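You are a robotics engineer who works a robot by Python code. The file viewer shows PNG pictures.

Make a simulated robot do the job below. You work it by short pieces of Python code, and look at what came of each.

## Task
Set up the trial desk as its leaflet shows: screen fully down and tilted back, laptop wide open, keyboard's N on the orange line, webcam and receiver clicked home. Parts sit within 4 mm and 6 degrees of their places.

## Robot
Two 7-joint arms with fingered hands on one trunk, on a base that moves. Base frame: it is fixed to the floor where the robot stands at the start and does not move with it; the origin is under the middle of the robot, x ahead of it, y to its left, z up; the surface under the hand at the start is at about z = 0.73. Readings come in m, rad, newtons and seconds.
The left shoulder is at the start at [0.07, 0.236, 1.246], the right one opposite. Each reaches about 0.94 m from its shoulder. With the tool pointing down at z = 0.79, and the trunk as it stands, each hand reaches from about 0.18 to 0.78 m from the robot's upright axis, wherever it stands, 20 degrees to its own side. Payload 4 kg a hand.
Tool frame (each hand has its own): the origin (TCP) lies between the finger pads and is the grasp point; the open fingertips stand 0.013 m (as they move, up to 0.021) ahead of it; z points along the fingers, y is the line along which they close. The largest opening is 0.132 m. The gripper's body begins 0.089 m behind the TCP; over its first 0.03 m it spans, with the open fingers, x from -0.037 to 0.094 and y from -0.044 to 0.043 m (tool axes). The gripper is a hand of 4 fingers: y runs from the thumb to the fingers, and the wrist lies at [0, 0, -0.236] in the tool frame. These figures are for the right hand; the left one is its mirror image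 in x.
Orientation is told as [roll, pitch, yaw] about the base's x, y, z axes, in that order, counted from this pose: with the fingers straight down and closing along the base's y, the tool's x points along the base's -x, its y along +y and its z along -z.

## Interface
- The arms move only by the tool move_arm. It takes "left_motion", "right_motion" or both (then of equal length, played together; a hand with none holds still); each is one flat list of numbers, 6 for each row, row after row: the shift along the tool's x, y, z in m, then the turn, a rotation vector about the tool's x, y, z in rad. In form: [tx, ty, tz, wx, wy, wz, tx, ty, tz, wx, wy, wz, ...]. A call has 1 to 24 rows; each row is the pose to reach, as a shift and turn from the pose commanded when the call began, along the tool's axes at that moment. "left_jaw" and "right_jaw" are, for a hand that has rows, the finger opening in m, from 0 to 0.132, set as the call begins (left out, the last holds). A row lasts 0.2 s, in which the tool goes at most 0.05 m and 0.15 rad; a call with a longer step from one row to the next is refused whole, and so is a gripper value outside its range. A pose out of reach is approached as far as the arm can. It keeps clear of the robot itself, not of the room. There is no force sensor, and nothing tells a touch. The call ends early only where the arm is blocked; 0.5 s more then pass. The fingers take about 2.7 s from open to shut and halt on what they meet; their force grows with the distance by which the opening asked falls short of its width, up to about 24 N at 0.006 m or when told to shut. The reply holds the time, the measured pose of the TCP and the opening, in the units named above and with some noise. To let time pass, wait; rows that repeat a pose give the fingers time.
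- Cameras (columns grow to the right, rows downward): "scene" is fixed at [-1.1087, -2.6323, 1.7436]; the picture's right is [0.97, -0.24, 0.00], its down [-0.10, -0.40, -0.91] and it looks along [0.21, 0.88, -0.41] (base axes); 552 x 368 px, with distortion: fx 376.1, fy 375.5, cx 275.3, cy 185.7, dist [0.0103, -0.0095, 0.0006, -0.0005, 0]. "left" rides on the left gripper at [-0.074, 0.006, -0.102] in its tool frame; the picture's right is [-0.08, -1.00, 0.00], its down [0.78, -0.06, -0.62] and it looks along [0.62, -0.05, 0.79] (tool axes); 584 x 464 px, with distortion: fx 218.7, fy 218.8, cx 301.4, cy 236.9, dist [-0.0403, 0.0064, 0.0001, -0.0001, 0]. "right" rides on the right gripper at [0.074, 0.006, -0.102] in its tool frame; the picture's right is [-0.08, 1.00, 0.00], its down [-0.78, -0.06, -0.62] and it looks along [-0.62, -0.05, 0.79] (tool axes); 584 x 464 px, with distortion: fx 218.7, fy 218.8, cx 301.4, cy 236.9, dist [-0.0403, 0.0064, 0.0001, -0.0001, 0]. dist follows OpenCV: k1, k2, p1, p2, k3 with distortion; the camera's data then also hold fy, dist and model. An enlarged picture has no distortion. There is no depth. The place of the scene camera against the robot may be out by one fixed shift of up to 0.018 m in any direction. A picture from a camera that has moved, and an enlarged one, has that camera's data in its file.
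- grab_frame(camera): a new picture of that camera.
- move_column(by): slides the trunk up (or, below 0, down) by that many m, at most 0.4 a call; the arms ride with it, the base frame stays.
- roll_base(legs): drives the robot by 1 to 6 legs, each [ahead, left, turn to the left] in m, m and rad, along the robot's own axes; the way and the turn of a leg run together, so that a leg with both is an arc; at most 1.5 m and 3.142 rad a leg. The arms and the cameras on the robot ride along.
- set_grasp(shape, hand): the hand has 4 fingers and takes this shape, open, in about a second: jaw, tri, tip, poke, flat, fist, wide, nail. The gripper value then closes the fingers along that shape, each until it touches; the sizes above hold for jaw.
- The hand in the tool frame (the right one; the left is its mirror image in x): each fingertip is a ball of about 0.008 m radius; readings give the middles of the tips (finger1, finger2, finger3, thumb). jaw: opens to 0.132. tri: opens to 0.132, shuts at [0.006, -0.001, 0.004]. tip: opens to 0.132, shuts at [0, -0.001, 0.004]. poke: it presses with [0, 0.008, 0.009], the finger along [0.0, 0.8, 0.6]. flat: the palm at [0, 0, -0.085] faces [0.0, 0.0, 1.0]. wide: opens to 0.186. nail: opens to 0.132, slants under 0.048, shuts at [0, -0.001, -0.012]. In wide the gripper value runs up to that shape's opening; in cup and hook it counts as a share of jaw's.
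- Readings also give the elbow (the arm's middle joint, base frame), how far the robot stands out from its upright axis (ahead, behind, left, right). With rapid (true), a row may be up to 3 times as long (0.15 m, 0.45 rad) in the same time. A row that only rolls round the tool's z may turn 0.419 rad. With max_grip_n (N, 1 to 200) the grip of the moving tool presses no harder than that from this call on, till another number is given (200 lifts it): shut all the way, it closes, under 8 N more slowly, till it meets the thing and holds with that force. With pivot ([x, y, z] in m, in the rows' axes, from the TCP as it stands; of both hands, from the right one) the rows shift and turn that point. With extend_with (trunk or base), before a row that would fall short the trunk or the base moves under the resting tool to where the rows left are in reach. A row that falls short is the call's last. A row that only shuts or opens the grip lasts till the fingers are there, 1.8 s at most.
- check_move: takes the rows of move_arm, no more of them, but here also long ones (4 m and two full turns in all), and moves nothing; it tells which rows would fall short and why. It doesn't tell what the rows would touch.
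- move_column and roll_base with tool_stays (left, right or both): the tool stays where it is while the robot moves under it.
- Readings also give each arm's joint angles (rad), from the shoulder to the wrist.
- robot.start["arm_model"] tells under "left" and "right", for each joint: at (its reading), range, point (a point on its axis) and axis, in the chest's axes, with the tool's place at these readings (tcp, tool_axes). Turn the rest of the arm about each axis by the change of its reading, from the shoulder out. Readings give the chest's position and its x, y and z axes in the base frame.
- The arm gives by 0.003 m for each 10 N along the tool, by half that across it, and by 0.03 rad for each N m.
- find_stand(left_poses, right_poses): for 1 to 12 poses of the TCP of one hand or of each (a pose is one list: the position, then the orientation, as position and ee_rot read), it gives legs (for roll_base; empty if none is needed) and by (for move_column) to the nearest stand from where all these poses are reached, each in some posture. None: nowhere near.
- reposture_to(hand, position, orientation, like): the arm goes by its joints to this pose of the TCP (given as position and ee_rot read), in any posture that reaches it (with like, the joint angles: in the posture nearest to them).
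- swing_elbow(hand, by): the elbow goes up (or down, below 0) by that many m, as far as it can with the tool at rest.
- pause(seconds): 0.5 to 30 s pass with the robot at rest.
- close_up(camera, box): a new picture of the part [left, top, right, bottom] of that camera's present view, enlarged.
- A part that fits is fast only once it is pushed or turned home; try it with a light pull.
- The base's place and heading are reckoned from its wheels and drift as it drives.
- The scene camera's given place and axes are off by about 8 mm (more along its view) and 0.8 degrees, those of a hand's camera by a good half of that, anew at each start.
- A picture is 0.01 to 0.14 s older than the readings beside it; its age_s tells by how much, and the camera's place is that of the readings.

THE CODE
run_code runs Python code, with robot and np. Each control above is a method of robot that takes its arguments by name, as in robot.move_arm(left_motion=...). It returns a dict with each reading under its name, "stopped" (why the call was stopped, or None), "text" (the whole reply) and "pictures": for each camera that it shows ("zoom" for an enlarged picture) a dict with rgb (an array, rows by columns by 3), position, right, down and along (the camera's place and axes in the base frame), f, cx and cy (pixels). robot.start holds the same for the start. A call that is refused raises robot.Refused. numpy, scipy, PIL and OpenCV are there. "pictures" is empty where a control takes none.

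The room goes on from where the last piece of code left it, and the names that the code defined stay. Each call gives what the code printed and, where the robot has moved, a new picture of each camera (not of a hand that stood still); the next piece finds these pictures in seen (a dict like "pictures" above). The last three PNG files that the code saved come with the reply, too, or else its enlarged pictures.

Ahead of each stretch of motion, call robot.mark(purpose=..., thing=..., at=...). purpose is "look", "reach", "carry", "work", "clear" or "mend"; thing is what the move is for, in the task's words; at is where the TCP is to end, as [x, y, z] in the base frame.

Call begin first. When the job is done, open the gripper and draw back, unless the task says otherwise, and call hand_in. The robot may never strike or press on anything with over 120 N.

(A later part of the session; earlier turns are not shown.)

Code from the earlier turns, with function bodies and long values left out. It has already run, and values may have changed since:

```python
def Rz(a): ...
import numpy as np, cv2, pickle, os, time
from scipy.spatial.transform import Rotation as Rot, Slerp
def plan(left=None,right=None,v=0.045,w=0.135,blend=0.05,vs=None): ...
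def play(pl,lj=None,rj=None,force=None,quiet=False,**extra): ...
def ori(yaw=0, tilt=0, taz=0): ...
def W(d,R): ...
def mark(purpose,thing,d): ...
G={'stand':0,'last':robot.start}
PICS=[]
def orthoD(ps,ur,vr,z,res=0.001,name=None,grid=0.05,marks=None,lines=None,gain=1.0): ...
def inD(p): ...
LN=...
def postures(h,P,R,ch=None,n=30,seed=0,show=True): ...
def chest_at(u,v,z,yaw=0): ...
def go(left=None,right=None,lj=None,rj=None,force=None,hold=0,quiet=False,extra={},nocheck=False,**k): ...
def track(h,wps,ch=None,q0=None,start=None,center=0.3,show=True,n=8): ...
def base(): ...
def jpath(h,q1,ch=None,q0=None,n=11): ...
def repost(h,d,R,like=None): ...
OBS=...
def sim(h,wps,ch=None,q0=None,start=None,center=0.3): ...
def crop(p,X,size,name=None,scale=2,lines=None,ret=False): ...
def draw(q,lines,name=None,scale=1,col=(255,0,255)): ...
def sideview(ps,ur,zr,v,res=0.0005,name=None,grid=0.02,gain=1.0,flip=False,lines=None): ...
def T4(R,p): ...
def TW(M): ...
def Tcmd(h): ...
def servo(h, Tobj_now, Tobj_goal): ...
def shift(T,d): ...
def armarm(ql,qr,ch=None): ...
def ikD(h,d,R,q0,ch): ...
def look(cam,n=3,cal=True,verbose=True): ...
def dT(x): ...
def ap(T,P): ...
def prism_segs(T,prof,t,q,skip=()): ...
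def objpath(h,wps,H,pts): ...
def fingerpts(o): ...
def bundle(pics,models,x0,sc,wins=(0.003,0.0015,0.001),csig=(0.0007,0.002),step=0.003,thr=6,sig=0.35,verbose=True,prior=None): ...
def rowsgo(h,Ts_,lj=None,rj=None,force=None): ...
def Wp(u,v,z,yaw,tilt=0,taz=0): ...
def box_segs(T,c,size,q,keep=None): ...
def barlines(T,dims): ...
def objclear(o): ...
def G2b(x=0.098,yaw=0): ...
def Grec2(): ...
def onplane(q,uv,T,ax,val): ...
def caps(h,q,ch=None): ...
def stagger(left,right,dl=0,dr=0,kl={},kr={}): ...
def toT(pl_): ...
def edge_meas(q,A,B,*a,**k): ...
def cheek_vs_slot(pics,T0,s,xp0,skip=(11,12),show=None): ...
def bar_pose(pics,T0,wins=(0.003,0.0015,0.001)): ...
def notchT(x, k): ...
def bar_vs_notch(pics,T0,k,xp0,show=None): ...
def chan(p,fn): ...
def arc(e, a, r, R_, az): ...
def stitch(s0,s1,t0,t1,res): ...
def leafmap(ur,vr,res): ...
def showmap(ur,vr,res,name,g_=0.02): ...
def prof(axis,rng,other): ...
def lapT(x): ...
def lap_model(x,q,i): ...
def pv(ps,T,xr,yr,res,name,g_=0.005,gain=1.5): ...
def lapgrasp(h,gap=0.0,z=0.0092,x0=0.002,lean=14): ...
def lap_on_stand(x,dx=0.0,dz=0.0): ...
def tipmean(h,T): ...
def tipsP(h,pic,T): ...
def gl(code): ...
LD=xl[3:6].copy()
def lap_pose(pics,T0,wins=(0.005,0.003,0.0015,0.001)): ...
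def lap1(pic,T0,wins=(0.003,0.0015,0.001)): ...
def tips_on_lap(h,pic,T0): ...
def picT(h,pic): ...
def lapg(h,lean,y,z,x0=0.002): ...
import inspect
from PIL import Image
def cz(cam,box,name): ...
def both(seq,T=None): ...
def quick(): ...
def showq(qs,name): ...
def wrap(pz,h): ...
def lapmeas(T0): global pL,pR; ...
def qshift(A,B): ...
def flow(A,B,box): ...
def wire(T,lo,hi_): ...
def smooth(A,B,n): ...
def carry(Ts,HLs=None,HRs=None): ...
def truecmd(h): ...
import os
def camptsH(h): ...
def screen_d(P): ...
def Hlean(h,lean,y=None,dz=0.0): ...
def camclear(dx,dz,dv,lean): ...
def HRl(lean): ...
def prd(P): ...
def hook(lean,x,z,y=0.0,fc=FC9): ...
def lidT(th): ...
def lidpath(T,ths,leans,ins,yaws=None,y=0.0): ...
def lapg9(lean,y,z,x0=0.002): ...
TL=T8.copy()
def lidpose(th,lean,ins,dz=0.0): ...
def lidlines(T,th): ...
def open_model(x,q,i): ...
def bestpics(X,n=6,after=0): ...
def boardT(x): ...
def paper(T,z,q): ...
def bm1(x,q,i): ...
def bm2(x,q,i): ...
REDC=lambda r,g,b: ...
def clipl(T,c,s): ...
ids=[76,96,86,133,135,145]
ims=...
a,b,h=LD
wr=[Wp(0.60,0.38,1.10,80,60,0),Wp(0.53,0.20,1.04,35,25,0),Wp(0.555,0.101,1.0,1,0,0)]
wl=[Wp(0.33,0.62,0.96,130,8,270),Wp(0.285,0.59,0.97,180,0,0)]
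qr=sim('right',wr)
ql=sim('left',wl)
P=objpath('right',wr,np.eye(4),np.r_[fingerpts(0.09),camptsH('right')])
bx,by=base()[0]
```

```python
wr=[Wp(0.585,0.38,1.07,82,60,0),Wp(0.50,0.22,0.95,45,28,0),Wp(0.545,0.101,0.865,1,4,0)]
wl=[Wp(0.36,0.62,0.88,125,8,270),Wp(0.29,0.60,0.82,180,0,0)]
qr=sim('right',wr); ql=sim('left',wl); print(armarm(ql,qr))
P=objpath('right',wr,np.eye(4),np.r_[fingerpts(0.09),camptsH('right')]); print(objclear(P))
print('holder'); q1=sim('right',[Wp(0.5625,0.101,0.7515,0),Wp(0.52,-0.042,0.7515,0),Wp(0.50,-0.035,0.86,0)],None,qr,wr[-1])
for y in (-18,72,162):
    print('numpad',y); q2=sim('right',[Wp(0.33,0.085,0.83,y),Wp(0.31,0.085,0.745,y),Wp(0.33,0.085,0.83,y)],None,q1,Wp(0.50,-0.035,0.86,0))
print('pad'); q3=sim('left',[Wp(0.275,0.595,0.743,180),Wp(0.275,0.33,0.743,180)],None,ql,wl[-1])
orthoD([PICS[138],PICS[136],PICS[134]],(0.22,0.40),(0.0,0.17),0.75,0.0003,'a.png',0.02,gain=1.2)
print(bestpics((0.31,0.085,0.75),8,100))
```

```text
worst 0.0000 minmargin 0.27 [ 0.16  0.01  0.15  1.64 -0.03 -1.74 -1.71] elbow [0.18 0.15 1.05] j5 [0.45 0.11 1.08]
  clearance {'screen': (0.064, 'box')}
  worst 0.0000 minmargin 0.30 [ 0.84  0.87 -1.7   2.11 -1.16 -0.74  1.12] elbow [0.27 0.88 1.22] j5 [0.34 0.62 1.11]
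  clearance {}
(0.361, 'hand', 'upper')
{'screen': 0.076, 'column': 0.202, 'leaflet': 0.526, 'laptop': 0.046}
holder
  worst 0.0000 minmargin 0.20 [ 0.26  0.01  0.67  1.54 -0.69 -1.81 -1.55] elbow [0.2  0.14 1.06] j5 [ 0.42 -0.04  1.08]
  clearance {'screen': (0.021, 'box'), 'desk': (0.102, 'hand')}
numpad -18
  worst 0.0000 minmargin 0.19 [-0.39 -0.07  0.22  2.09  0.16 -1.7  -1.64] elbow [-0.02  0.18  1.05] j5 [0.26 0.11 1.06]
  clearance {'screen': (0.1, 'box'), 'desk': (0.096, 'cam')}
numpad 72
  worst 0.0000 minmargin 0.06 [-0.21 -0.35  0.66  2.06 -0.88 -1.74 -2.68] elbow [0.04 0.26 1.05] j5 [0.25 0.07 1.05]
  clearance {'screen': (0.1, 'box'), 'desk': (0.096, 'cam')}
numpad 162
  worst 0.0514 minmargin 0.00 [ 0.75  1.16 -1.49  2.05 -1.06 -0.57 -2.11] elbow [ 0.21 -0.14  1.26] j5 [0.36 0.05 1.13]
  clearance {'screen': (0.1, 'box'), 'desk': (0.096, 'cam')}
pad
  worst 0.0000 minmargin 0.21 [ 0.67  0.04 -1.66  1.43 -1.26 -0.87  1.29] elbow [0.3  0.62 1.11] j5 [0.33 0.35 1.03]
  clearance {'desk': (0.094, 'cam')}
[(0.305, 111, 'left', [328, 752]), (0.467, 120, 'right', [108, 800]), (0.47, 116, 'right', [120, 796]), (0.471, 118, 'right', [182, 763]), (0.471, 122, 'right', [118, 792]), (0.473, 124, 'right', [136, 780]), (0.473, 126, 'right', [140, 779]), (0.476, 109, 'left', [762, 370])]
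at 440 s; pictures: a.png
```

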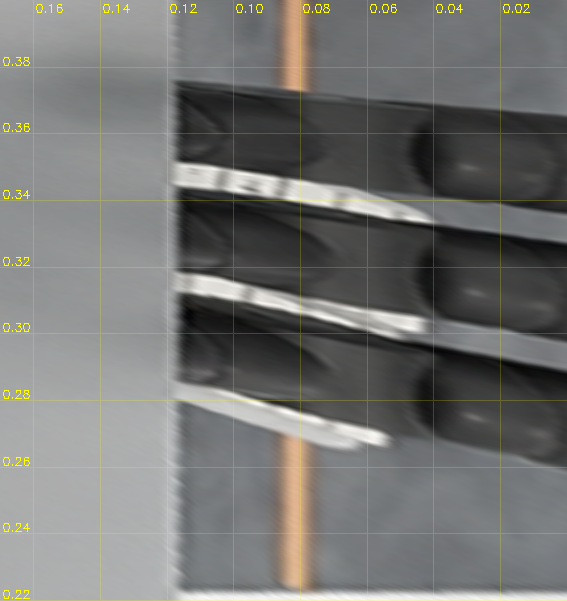

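```python
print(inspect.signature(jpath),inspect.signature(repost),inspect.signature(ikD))
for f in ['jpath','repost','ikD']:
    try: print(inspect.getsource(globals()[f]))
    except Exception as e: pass
o=postures('right',*wr[-1])
for alt in ([Wp(0.56,0.33,1.05,90,55,0),Wp(0.50,0.16,0.93,80,15,0),Wp(0.545,0.101,0.865,1,4,0)],
            [Wp(0.58,0.36,1.08,90,60,20),Wp(0.50,0.18,0.96,70,30,60),Wp(0.52,0.11,0.88,35,12,60),Wp(0.545,0.101,0.865,1,4,0)]):
    o=track('right',alt); print(np.round([x[0] for x in o[::2]],2))
orthoD([PICS[111]],(0.22,0.40),(0.0,0.17),0.75,0.0003,'a.png',0.02,gain=1.2)
```

```text
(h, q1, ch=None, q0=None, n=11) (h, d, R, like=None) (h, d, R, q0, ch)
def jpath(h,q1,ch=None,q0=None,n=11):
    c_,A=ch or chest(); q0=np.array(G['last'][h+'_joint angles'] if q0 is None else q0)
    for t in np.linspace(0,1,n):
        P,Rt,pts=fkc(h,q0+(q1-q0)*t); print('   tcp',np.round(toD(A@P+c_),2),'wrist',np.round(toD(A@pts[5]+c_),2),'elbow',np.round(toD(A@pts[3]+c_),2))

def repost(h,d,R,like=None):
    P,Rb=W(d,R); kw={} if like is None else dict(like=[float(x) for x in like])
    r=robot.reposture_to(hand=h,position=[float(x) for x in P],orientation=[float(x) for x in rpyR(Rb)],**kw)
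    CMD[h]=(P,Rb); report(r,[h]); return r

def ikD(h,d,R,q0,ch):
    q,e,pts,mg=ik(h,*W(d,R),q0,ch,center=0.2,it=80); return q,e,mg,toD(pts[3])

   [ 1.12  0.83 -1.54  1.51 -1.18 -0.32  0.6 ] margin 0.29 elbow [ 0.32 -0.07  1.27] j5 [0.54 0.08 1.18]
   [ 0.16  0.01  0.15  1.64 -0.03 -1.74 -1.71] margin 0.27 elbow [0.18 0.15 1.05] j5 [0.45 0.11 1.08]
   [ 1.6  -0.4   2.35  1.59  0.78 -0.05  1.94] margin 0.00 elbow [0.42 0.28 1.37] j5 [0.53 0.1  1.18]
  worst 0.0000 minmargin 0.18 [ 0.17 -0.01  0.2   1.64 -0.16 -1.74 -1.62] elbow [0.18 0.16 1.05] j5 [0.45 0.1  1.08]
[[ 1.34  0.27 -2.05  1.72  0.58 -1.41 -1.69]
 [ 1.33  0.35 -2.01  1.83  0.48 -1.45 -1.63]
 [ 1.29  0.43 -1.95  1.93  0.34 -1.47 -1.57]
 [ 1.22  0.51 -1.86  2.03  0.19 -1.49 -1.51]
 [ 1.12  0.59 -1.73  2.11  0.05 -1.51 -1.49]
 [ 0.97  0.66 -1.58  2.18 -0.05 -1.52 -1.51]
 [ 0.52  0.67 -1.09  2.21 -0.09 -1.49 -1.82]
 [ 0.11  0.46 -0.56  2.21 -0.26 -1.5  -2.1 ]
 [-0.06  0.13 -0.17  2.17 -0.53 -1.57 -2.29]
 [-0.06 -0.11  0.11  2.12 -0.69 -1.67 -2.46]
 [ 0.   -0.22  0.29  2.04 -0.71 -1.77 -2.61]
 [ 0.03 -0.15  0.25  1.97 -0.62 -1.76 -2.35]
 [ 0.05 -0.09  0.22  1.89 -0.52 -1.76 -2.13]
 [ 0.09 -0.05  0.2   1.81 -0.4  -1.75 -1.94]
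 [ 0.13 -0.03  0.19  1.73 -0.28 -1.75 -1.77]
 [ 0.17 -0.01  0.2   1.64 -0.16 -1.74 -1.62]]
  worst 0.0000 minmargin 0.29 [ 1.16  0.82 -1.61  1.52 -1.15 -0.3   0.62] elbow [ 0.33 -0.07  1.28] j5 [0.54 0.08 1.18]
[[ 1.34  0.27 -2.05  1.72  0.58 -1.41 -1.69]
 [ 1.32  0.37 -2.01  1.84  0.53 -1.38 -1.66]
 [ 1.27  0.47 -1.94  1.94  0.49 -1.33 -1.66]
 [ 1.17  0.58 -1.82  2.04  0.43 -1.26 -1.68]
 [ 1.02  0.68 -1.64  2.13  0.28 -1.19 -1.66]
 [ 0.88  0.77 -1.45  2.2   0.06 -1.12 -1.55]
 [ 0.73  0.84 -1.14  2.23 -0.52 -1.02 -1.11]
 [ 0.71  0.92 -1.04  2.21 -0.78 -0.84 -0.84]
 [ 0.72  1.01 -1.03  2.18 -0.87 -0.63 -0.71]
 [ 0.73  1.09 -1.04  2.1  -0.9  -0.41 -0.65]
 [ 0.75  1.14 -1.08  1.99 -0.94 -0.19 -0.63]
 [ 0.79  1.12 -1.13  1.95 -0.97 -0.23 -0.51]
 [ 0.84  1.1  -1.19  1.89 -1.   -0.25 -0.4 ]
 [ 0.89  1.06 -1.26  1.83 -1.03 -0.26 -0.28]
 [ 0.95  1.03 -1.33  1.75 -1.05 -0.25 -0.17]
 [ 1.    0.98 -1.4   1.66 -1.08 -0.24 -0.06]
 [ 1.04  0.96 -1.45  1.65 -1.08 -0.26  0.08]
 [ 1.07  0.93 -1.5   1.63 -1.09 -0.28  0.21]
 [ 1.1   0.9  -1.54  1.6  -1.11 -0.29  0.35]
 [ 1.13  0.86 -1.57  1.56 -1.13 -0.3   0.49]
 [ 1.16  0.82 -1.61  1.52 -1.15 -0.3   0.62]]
at 440 s; pictures: a.png
```

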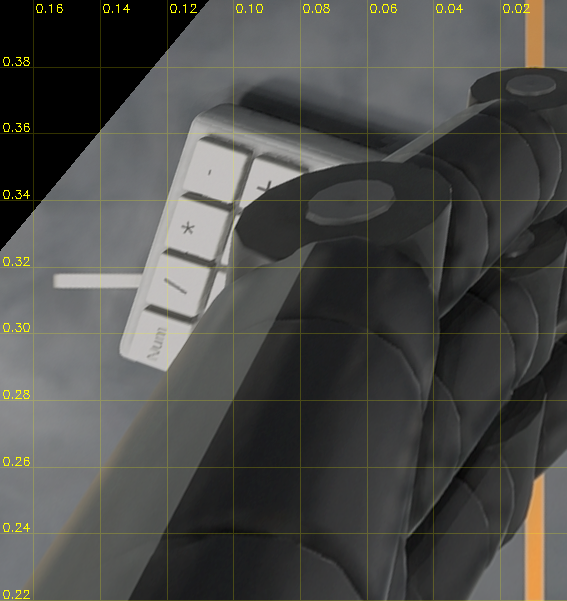

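```python
wr=[Wp(0.59,0.36,1.075,88,60,18),Wp(0.51,0.20,0.965,68,32,60),Wp(0.52,0.125,0.89,33,14,65),Wp(0.545,0.101,0.865,1,4,0)]
qr=sim('right',wr); print(armarm(ql,qr))
P=objpath('right',wr,np.eye(4),np.r_[fingerpts(0.09),camptsH('right')]); print(objclear(P),P[:,:,2].min())
print('holder'); q1=sim('right',[Wp(0.5625,0.101,0.7515,0),Wp(0.52,-0.042,0.7515,0),Wp(0.50,-0.035,0.86,0)],None,qr,wr[-1])
q2=sim('right',[Wp(0.33,0.085,0.83,72),Wp(0.31,0.085,0.745,72),Wp(0.36,0.085,0.85,72)],None,q1,Wp(0.50,-0.035,0.86,0))
mark('reach','holder',(0.5625,0.101,0.7515))
r=go(left=wl,right=wr,lj=0.085,rj=0.045)
pL=look('left'); pR=look('right')
```

```text
worst 0.0000 minmargin 0.32 [ 1.17  0.82 -1.62  1.52 -1.15 -0.29  0.62] elbow [ 0.33 -0.07  1.28] j5 [0.54 0.08 1.18]
  clearance {'screen': (0.064, 'box')}
(0.361, 'upper', 'upper')
{'screen': 0.076, 'column': 0.188, 'leaflet': 0.526, 'laptop': 0.044} 0.858343502038744
holder
  worst 0.0000 minmargin 0.31 [ 1.06  1.06 -1.51  1.46 -1.15 -0.19  0.34] elbow [ 0.26 -0.13  1.29] j5 [ 0.51 -0.05  1.17]
  clearance {'screen': (0.021, 'box'), 'desk': (0.102, 'hand')}
  worst 0.0000 minmargin 0.30 [ 0.8   1.13 -1.43  2.02 -1.17 -0.52 -0.5 ] elbow [ 0.22 -0.14  1.27] j5 [0.39 0.06 1.15]
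  clearance {'screen': (0.1, 'box'), 'desk': (0.096, 'cam')}
left t=445.0 desk=[0.2908 0.601  0.8207] err_mm=[0.6 1.1 0.7] err_mrad=[-2.  1.  1.] grip=0.0848 j=[ 1.    0.84 -1.91  2.12 -1.06 -0.71  1.15] elbow=[0.3  0.87 1.24]
right t=445.0 desk=[0.5464 0.1022 0.8651] err_mm=[1.1 1.5 0.1] err_mrad=[ 4. -0.  0.] grip=0.0444 j=[ 0.93  0.81 -1.25  1.5  -1.3  -0.45  0.52] elbow=[ 0.3  -0.07  1.24]
pic 156 left n 17 ['numv1', 'standu0', 'standv1'] e [-0.3 -0.   0.3 -0.1  0.6  0.3] stand [234.6   6.8  10.8] z 0.7309
pic 157 right n 33 ['holdu0', 'holdu1', 'holdv0', 'holdv1', 'orange', 'standu0', 'standv0'] e [ 0.5  0.1  1.3  0.  -0.3 -0.1] stand [234.4   6.7  10.9] z 0.7309
at 445 s; pictures: scene, right, left, z.png
```

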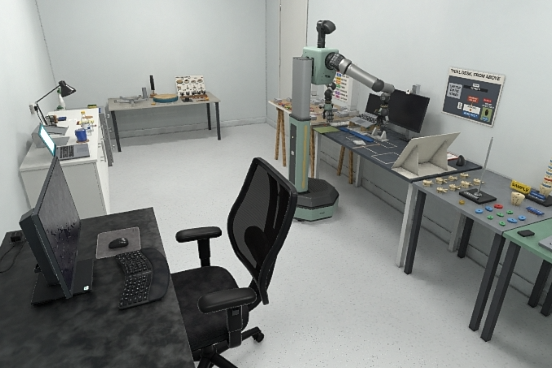

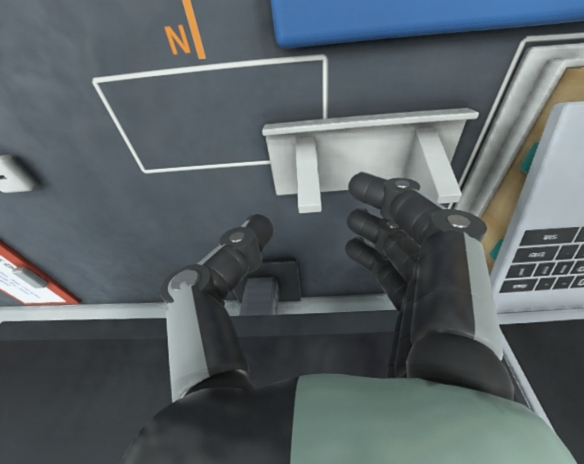

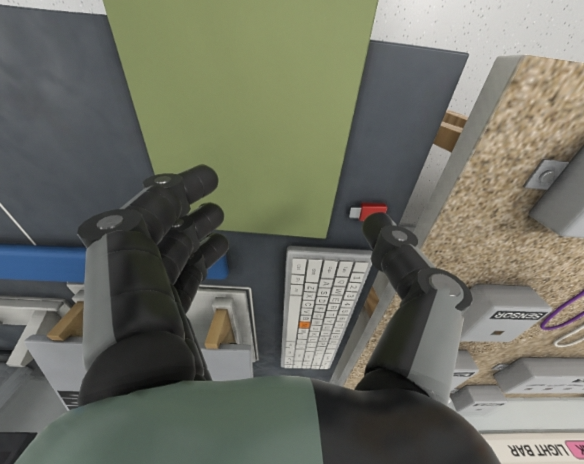

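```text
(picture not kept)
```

```python
def flatT(x): return T4(Rz(x[2]),np.array([x[0],x[1],0.7305]))
# holder: x0..2 pose, 3 half depth, 4 half width, 5 foot height, 6 lip top, 7 lip thickness, 8 fin offset, 9 fin thickness, 10..14 fin profile
def finprof(x): return np.array([(x[10],x[5]),(x[11],x[5]),(x[12],x[14]-0.001),(x[13],x[14])])
def holder_model(x,q,i,T=None):
    T=flatT(x) if T is None else T; out=[]
    prof=np.array([(-x[3],0),(x[3],0),(x[3],x[5]),(-x[3]+x[7],x[5]),(-x[3]+x[7],x[6]),(-x[3],x[6])])
    out+=[(A,B,s) for A,B,s in prism_segs(T,prof,2*x[4],q,skip=(3,))]
    return out
def fin_model(x,q,i,T=None):
    T=flatT(x) if T is None else T; out=[]
    for s in (-1,1): out+=[(A,B,0) for A,B,_ in prism_segs(T@shift(np.eye(4),(0,s*x[8],0)),finprof(x),x[9],q,skip=(0,))]
    return out
xh0=np.array([0.556,0.16,0.017,0.04,0.10,0.006,0.02,0.005,0.059,0.016,-0.024,0.035,0.017,0.009,0.0775])
ps=[pR,PICS[76],PICS[135],PICS[133]]
xh,E=bundle(ps,[(holder_model,None),(fin_model,None)],xh0,[0.001,0.001,0.005]+[0.001]*12,wins=(0.003,0.002,0.001),prior=lambda x:(x[3:]-xh0[3:])/0.002)
def holderlines(T,x=None):
    x=xh if x is None else x; out=[]
    prof=np.array([(-x[3],0),(x[3],0),(x[3],x[5]),(-x[3]+x[7],x[5]),(-x[3]+x[7],x[6]),(-x[3],x[6])])
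    for pr,ys in ((prof,(-x[4],x[4])),(finprof(x),(-x[8]-x[9]/2,-x[8]+x[9]/2)),(finprof(x),(x[8]-x[9]/2,x[8]+x[9]/2))):
        for y in ys: P=np.c_[pr[:,0],np.full(len(pr),y),pr[:,1]]; out.append(ap(T,np.r_[P,P[:1]]))
        for p in pr: out.append(ap(T,np.array([(p[0],ys[0],p[1]),(p[0],ys[1],p[1])])))
    return out
crop(pR,(0.556,0.16,0.76),0.28,'a.png',1000,lines=holderlines(flatT(xh)))
def padmodel(x,q,i): 
    a,b=x[3],x[4]; P=np.array([(-a,-b,0.004),(a,-b,0.004),(a,b,0.004),(-a,b,0.004),(-a,-b,0.004)]); return [(A,B,s) for A,B,s in box_segs(flatT(x),(0,0,0.002),(2*a,2*b,0.004),q)]
GREEN=lambda r,g,b: 3.0*(g-b)
xpad,_=bundle([pL,PICS[154]],[(padmodel,GREEN)],[0.262,0.5535,0,0.10,0.085],[0.001,0.001,0.005,0.001,0.001],wins=(0.006,0.003,0.001))
orthoD([pL],(0.14,0.46),(0.38,0.74),0.7345,0.0004,'b.png',0.02,gain=1.2,lines=[ap(flatT(xpad),np.array([(-1,-1,0),(1,-1,0),(1,1,0),(-1,1,0),(-1,-1,0)])*[xpad[3],xpad[4],0])])
```

```text
x [0.55664, 0.1629, 0.01826, 0.03979, 0.09986, 0.0039, 0.01758, 0.005, 0.06017, 0.01984, -0.02524, 0.03519, 0.01664, 0.00905, 0.07743]
 sd [0.00051, 0.00054, 0.00107, 9e-05, 0.00019, 0.00017, 0.0002, 0.002, 0.00013, 7e-05, 0.00014, 0.00014, 0.00012, 0.00014, 0.00016]
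 cams [[-0.2, 0.6, -0.9, 1.0, 0.3, 0.2], [0.3, 0.6, -1.2, 1.3, 0.8, -0.1], [-0.0, -0.4, -0.7, -1.5, 0.7, -0.2], [-0.1, -0.8, -0.7, -1.3, 0.9, -0.2]] n 820 med 0.15
 x [0.2624, 0.55523, -0.02574, 0.10099, 0.08485]
 sd [0.00086, 0.0007, 0.00275, 0.00099, 0.00024]
 cams [[-0.0, -0.4, -0.6, -0.0, -0.1, -0.1], [0.0, 0.4, 0.2, 0.8, 0.0, -0.7]] n 79 med 0.15
at 445 s; pictures: a.png, b.png
```

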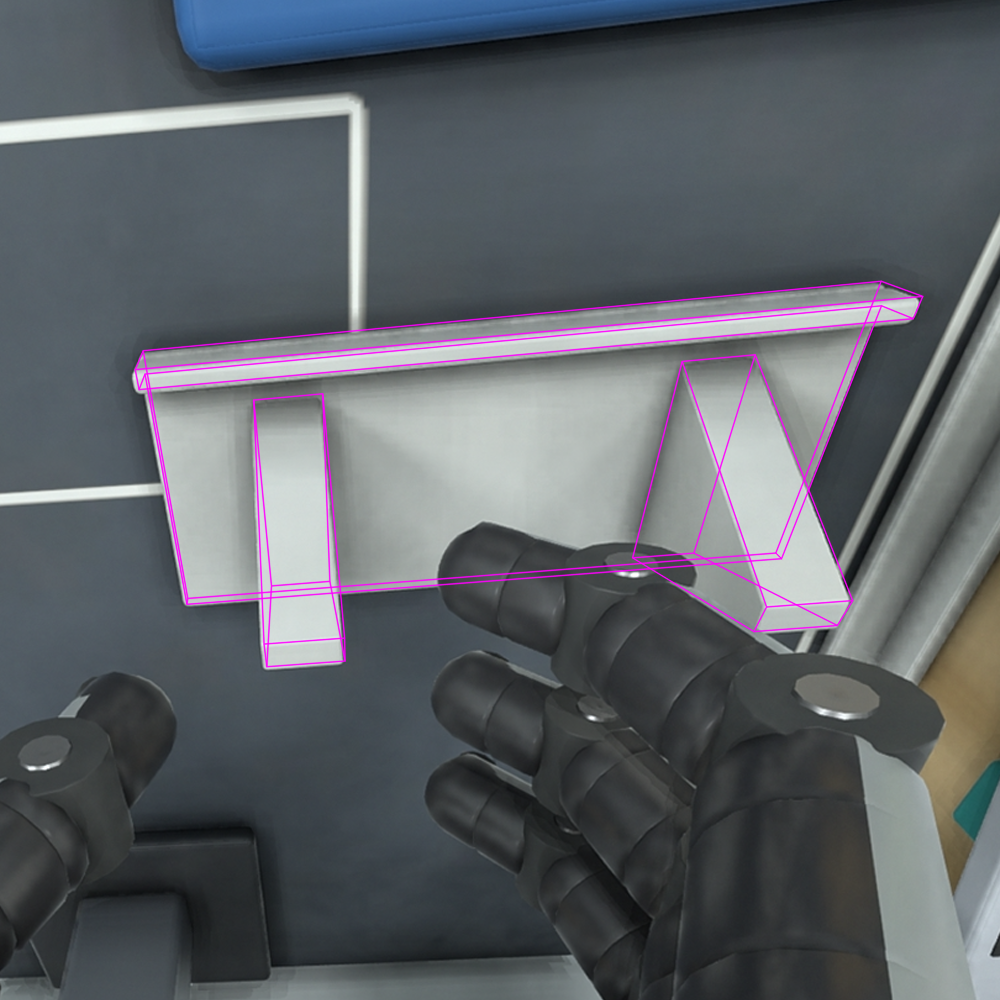

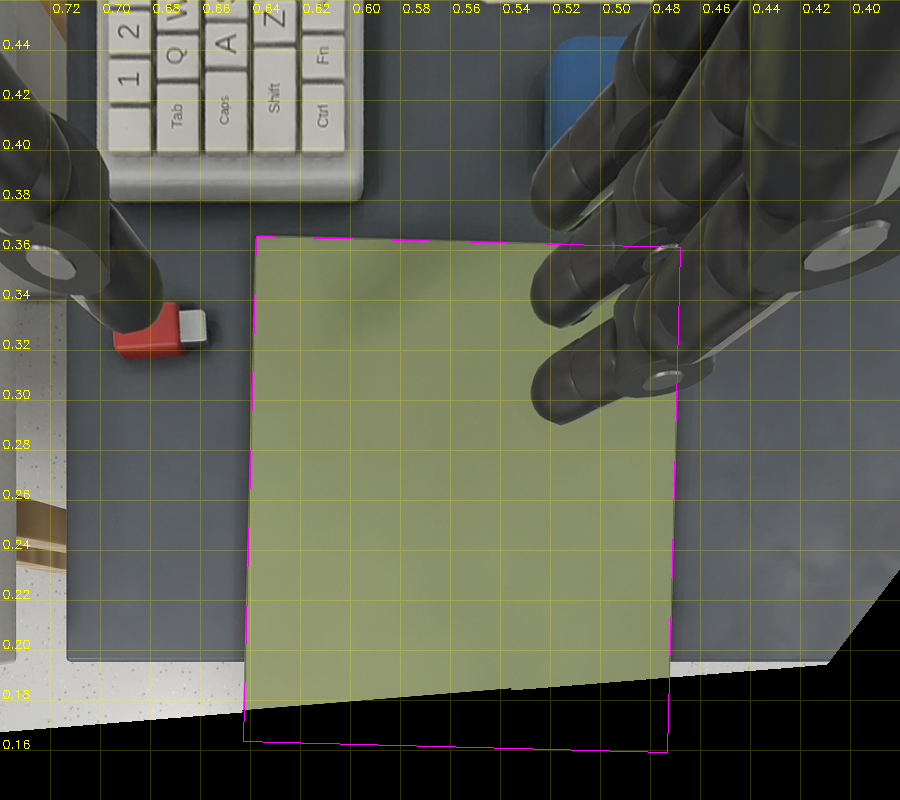

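```python
Th0=flatT(xh); Hg=T4(ori(0,0,0),np.array([0.006,-0.060-0.001*0+0.001,0.0195]))
Tg=Th0@Hg; corr_=Tcmd('right')[:3,3]-picT('right',pR)[:3,3]; print(corr_)
Tg=shift(Tg,corr_*0.7)
r=go(right=[TW(shift(Tg,(-0.003,0,0.055))),TW(Tg)])
r=rowsgo('right',[Tg]*5,rj=0.0,force=18); print(r['right_grip_width'],r['right_fingertips'])
pR=look('right')
def holder_pose(pics,T0,wins=(0.003,0.0015,0.001)):
    x,E=bundle(pics,[(lambda x,q,i:holder_model(xh,q,i,T0@dT(x)),None),(lambda x,q,i:fin_model(xh,q,i,T0@dT(x)),None)],np.zeros(6),[0.001]*3+[0.005]*3,wins=wins,csig=(0.0002,0.0005),prior=lambda x:np.r_[x[2]/0.0007,x[3:5]/0.005],verbose=False)
    T=T0@dT(x); print('  holder',np.round(T[:3,3],4),np.round(np.degrees(Rot.from_matrix(T[:3,:3]).as_euler('xyz')),2)); return T
Th1=holder_pose([pR],Th0); draw(inD(pR),holderlines(Th1),'a.png')
```

```text
[-0.0002 -0.0009 -0.0016]
right t=446.1 desk=[0.5642 0.1051 0.7502] err_mm=[0.2 1.8 1.4] err_mrad=[ 4.  2. -1.] grip=0.0447 j=[ 0.88  0.56 -1.33  0.96 -1.09 -0.37  0.22] elbow=[0.33 0.   1.19]
right t=447.6 desk=[0.5645 0.1052 0.7502] err_mm=[0.5 2.  1.4] err_mrad=[-1. -1. -2.] grip=0.0214 j=[ 0.88  0.56 -1.33  0.97 -1.09 -0.37  0.23] elbow=[0.33 0.   1.19]
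0.0214 [[0.0231, 0.0201, 0.0051], [0.0, 0.0132, 0.0052], [-0.0229, 0.0133, 0.0053], [-0.0002, -0.0242, 0.0033]]
pic 158 right n 20 ['holdu0', 'holdu1', 'holdv0', 'holdv1', 'standv0'] e [ 0.4  0.3  1.1 -0.5  0.2  0.8] stand [234.4   6.7  10.9] z 0.7309
  holder [0.5567 0.162  0.7315] [-0.09 -0.02  1.18]
at 448 s; pictures: scene, right, z.png, a.png
```

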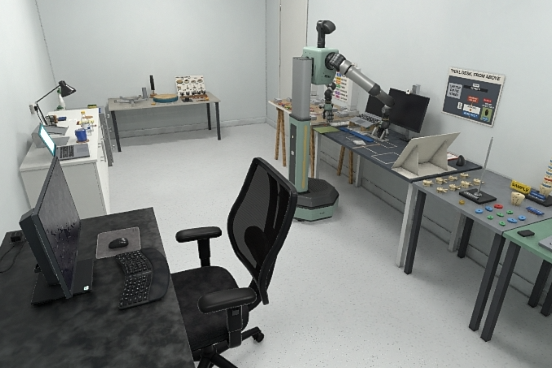

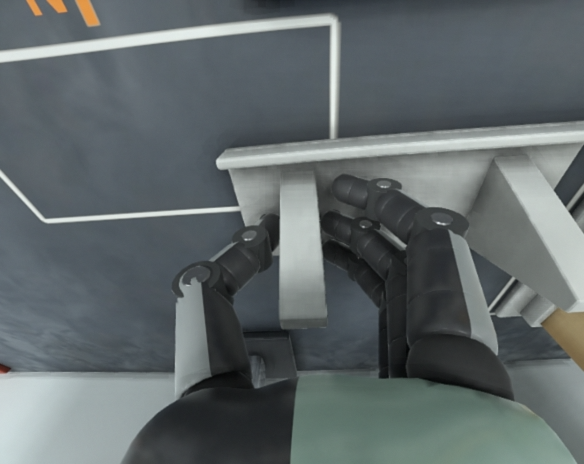

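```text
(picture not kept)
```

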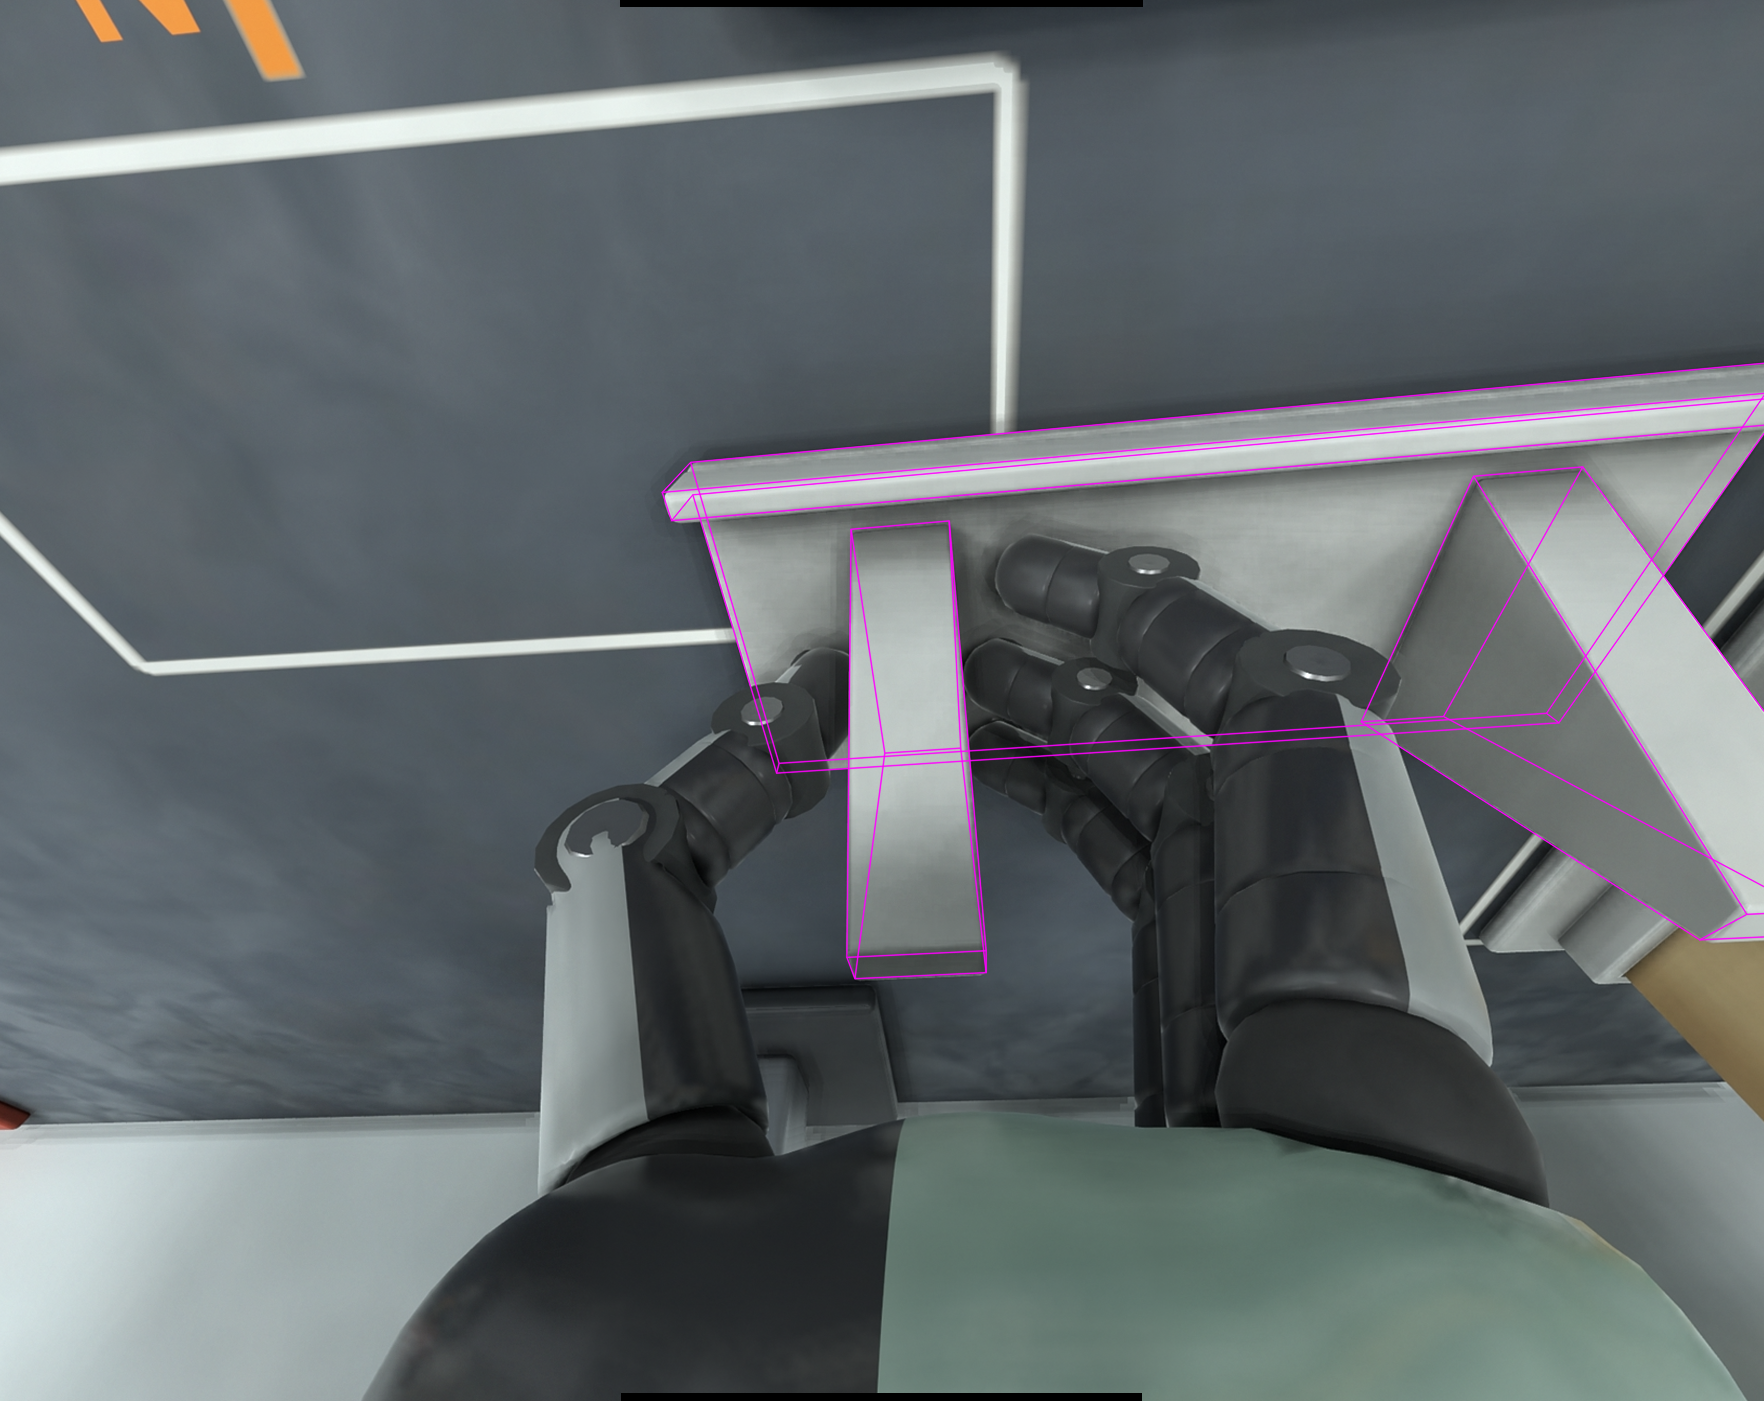

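```python
Thg=flatT([(LN['holdu0']+LN['holdu1'])/2,(LN['holdv0']+LN['holdv1'])/2,0]); print(Thg[:3,3])
def planar(T): return flatT([T[0,3],T[1,3],np.arctan2(T[1,0],T[0,0])])
Tn=servo('right',planar(Th1),Thg)
mark('carry','holder',Tn[:3,3])
T0_=Tcmd('right'); Ts=smooth(T0_,Tn,9); Ts=[shift(T,(0,0,0.001*np.sin(np.pi*(i+1)/9))) for i,T in enumerate(Ts)]
r=rowsgo('right',Ts); print(r['right_fingertips'])
pR=look('right'); Th2=holder_pose([pR],Thg); draw(inD(pR),holderlines(Th2),'a.png'); print(np.round((np.linalg.inv(Thg)@Th2)[:3,3],4))
```

```text
[0.5138 0.0175 0.7305]
right t=449.7 desk=[ 0.52   -0.0404  0.7511] err_mm=[0.4 1.  2.3] err_mrad=[ 5.  2. -0.] grip=0.0162 j=[ 0.8   0.83 -1.31  1.01 -1.02 -0.23  0.05] elbow=[ 0.28 -0.07  1.21]
[[0.0224, 0.0098, 0.0045], [0.0002, 0.0086, 0.0042], [-0.0236, 0.0092, 0.005], [-0.0007, -0.0229, 0.0036]]
pic 159 right n 11 ['holdu0', 'orange'] e [-0.2 -0.5  1.   1.2  0.1  0.2] stand [234.1   6.5  11. ] z 0.7309
  holder [0.516  0.0155 0.7313] [ 0.14  0.02 -1.81]
[ 0.0022 -0.002   0.0008]
at 450 s; pictures: scene, right, z.png, a.png
```

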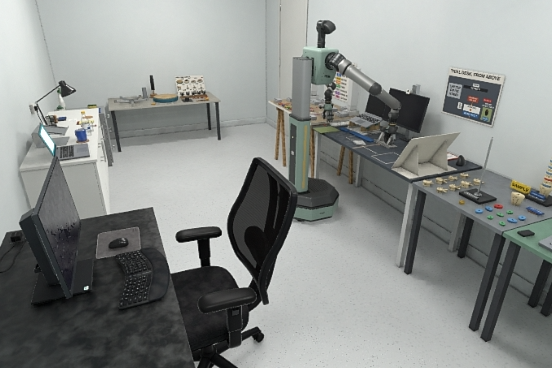

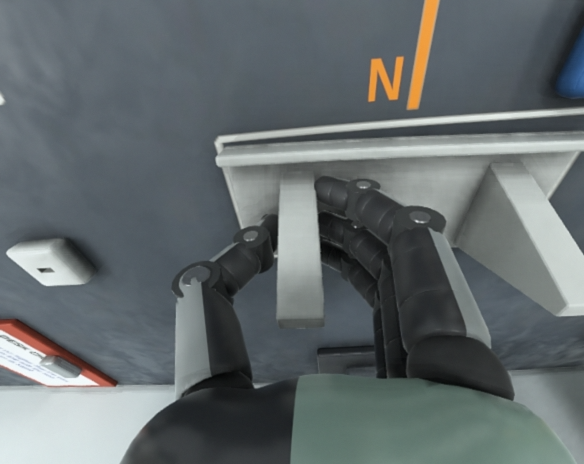

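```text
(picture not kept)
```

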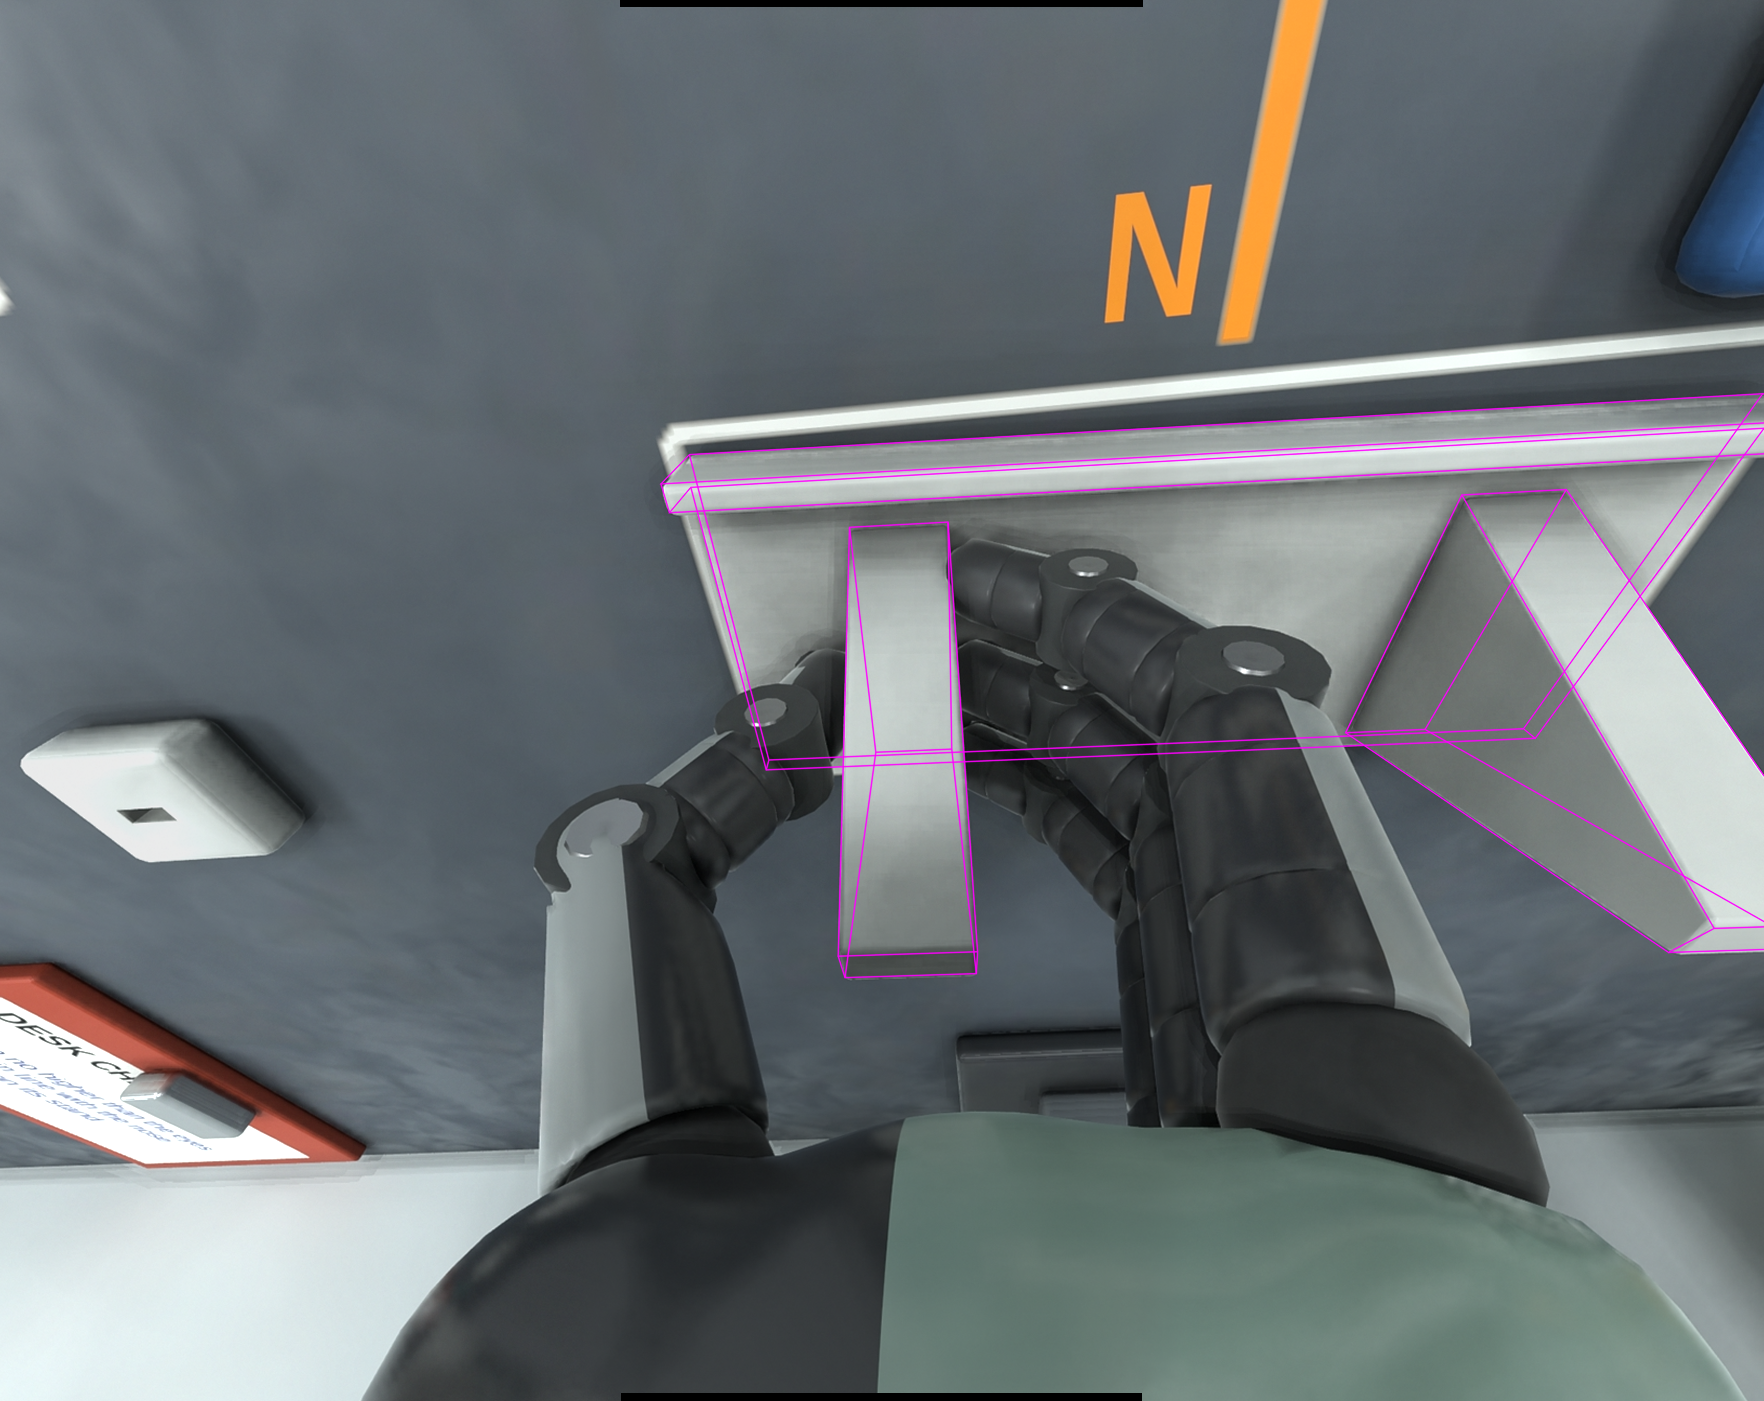

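```python
Tn=servo('right',planar(Th2),Thg@dT([-0.0003,0.0004,0,0,0,0.003]))
r=rowsgo('right',smooth(Tcmd('right'),Tn,3))
pR=look('right'); Th2=holder_pose([pR],Thg); print(np.round((np.linalg.inv(Thg)@Th2)[:3,3],4))
```

```text
right t=450.5 desk=[ 0.52   -0.0402  0.7511] err_mm=[ 1.3 -1.3  2.3] err_mrad=[ 0.  0. -8.] grip=0.0162 j=[ 0.81  0.83 -1.31  1.01 -1.02 -0.24  0.03] elbow=[ 0.28 -0.08  1.22]
pic 160 right n 12 ['holdu0', 'orange'] e [ 0.1  0.3  0.1 -0.7  0.2 -0. ] stand [234.2   6.6  10.9] z 0.7309
  holder [0.5156 0.0153 0.7322] [ 0.54 -0.24 -1.63]
[ 0.0018 -0.0022  0.0017]
at 451 s; pictures: scene, z.png
```

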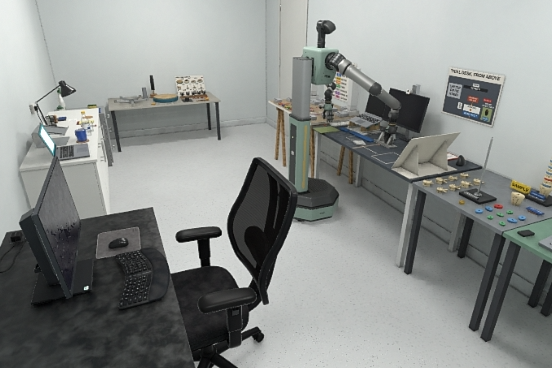

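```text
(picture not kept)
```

```python
T0_=Tcmd('right'); Tn=shift(T0_,(-0.0005,0.0010,0.0042))
r=rowsgo('right',[shift(T0_,(0,0,0.003)),Tn,Tn])
pR=look('right'); Th2=holder_pose([pR],Thg); print(np.round((np.linalg.inv(Thg)@Th2)[:3,3],4),r['right_fingertips'])
```

```text
right t=451.7 desk=[ 0.5193 -0.0377  0.7531] err_mm=[0.9 0.1 0.1] err_mrad=[ 2.  4. -5.] grip=0.0162 j=[ 0.81  0.83 -1.31  1.03 -1.02 -0.24  0.04] elbow=[ 0.28 -0.08  1.22]
pic 161 right n 12 ['holdu0', 'orange'] e [ 0.1 -0.4  0.9  1.   0.6  0.5] stand [234.    6.5  10.9] z 0.7309
  holder [0.5136 0.0172 0.7326] [-0.63 -0.24 -0.81]
[-0.0002 -0.0003  0.0021] [[0.0224, 0.0098, 0.0045], [0.0001, 0.0091, 0.0054], [-0.0236, 0.0081, 0.0049], [-0.0007, -0.0229, 0.0036]]
at 452 s; pictures: scene, z.png
```

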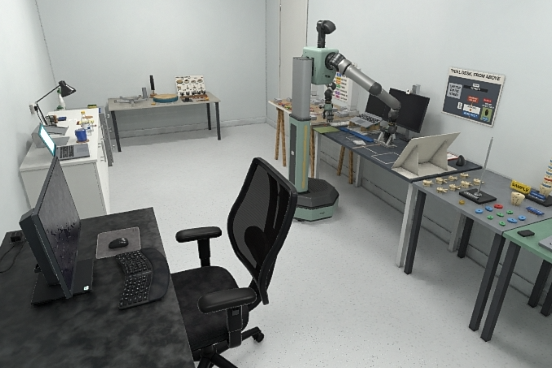

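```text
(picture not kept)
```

```python
Tn=shift(servo('right',planar(Th2),Thg),(0,0,-0.0028))
r=rowsgo('right',smooth(Tcmd('right'),Tn,2))
mark('clear','holder',shift(Tn,(0,0,0.1))[:3,3])
r=rowsgo('right',[Tn]*3,rj=0.045,force=200); print(r['right_fingertips'])
wr=[TW(shift(Tn,(-0.006,0,0.075))),Wp(0.45,-0.01,0.86,25),Wp(0.325,0.08,0.83,72)]
qr=sim('right',wr)
mark('reach','numpad',(0.31,0.085,0.745))
plr=plan(right=wr)['right']; print(len(plr))
r=play({'right':plr[:4]}); 
pR=look('right'); Th3=holder_pose([pR],Thg); print(np.round((np.linalg.inv(Thg)@Th3)[:3,3],4))
```

```text
right t=452.7 desk=[ 0.5209 -0.0363  0.75  ] err_mm=[ 1.2  1.1 -0.2] err_mrad=[ 4.  5. -3.] grip=0.0158 j=[ 0.81  0.82 -1.32  1.02 -1.02 -0.23  0.02] elbow=[ 0.28 -0.07  1.22]
right t=454.7 desk=[ 0.5207 -0.0359  0.7502] err_mm=[ 0.9  1.4 -0. ] err_mrad=[ 3.  5. -3.] grip=0.0454 j=[ 0.81  0.82 -1.32  1.02 -1.02 -0.24  0.02] elbow=[ 0.28 -0.07  1.22]
[[0.0231, 0.0299, 0.0057], [-0.001, 0.0313, 0.0056], [-0.0229, 0.0309, 0.0048], [-0.0001, -0.0333, 0.0041]]
  worst 0.0000 minmargin 0.35 [ 0.78  1.17 -1.54  2.05 -1.04 -0.57 -0.54] elbow [ 0.2  -0.15  1.27] j5 [0.35 0.05 1.13]
  clearance {'screen': (0.064, 'box'), 'desk': (0.101, 'hand')}
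13
right t=456.1 desk=[ 0.4874 -0.0248  0.8423] err_mm=[1.7 0.8 1.7] err_mrad=[ 0. -3. -1.] grip=0.0450 j=[ 0.87  1.06 -1.3   1.48 -1.18 -0.29  0.1 ] elbow=[ 0.24 -0.13  1.27]
pic 162 right n 31 ['holdu0', 'holdv0', 'orange', 'padu1', 'padv1', 'standv0'] e [ 0.3  0.1  0.3 -0.3  0.1  0.1] stand [234.    6.5  10.9] z 0.7309
  holder [0.5145 0.0174 0.7306] [-0.16  0.62 -0.07]
[ 0.0007 -0.      0.0001]
at 456 s; pictures: scene, right, z.png
```

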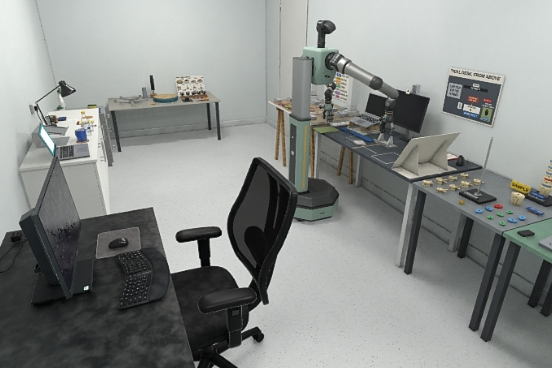

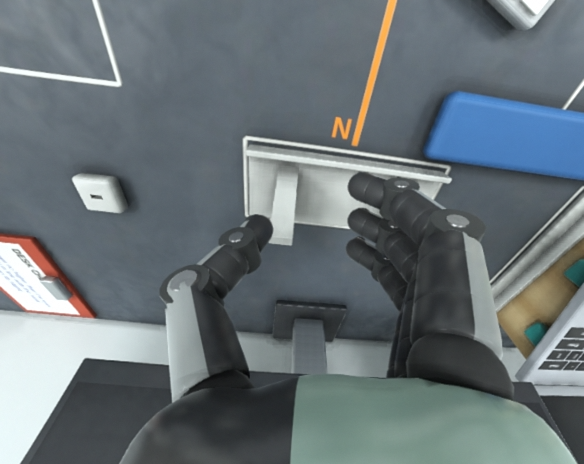

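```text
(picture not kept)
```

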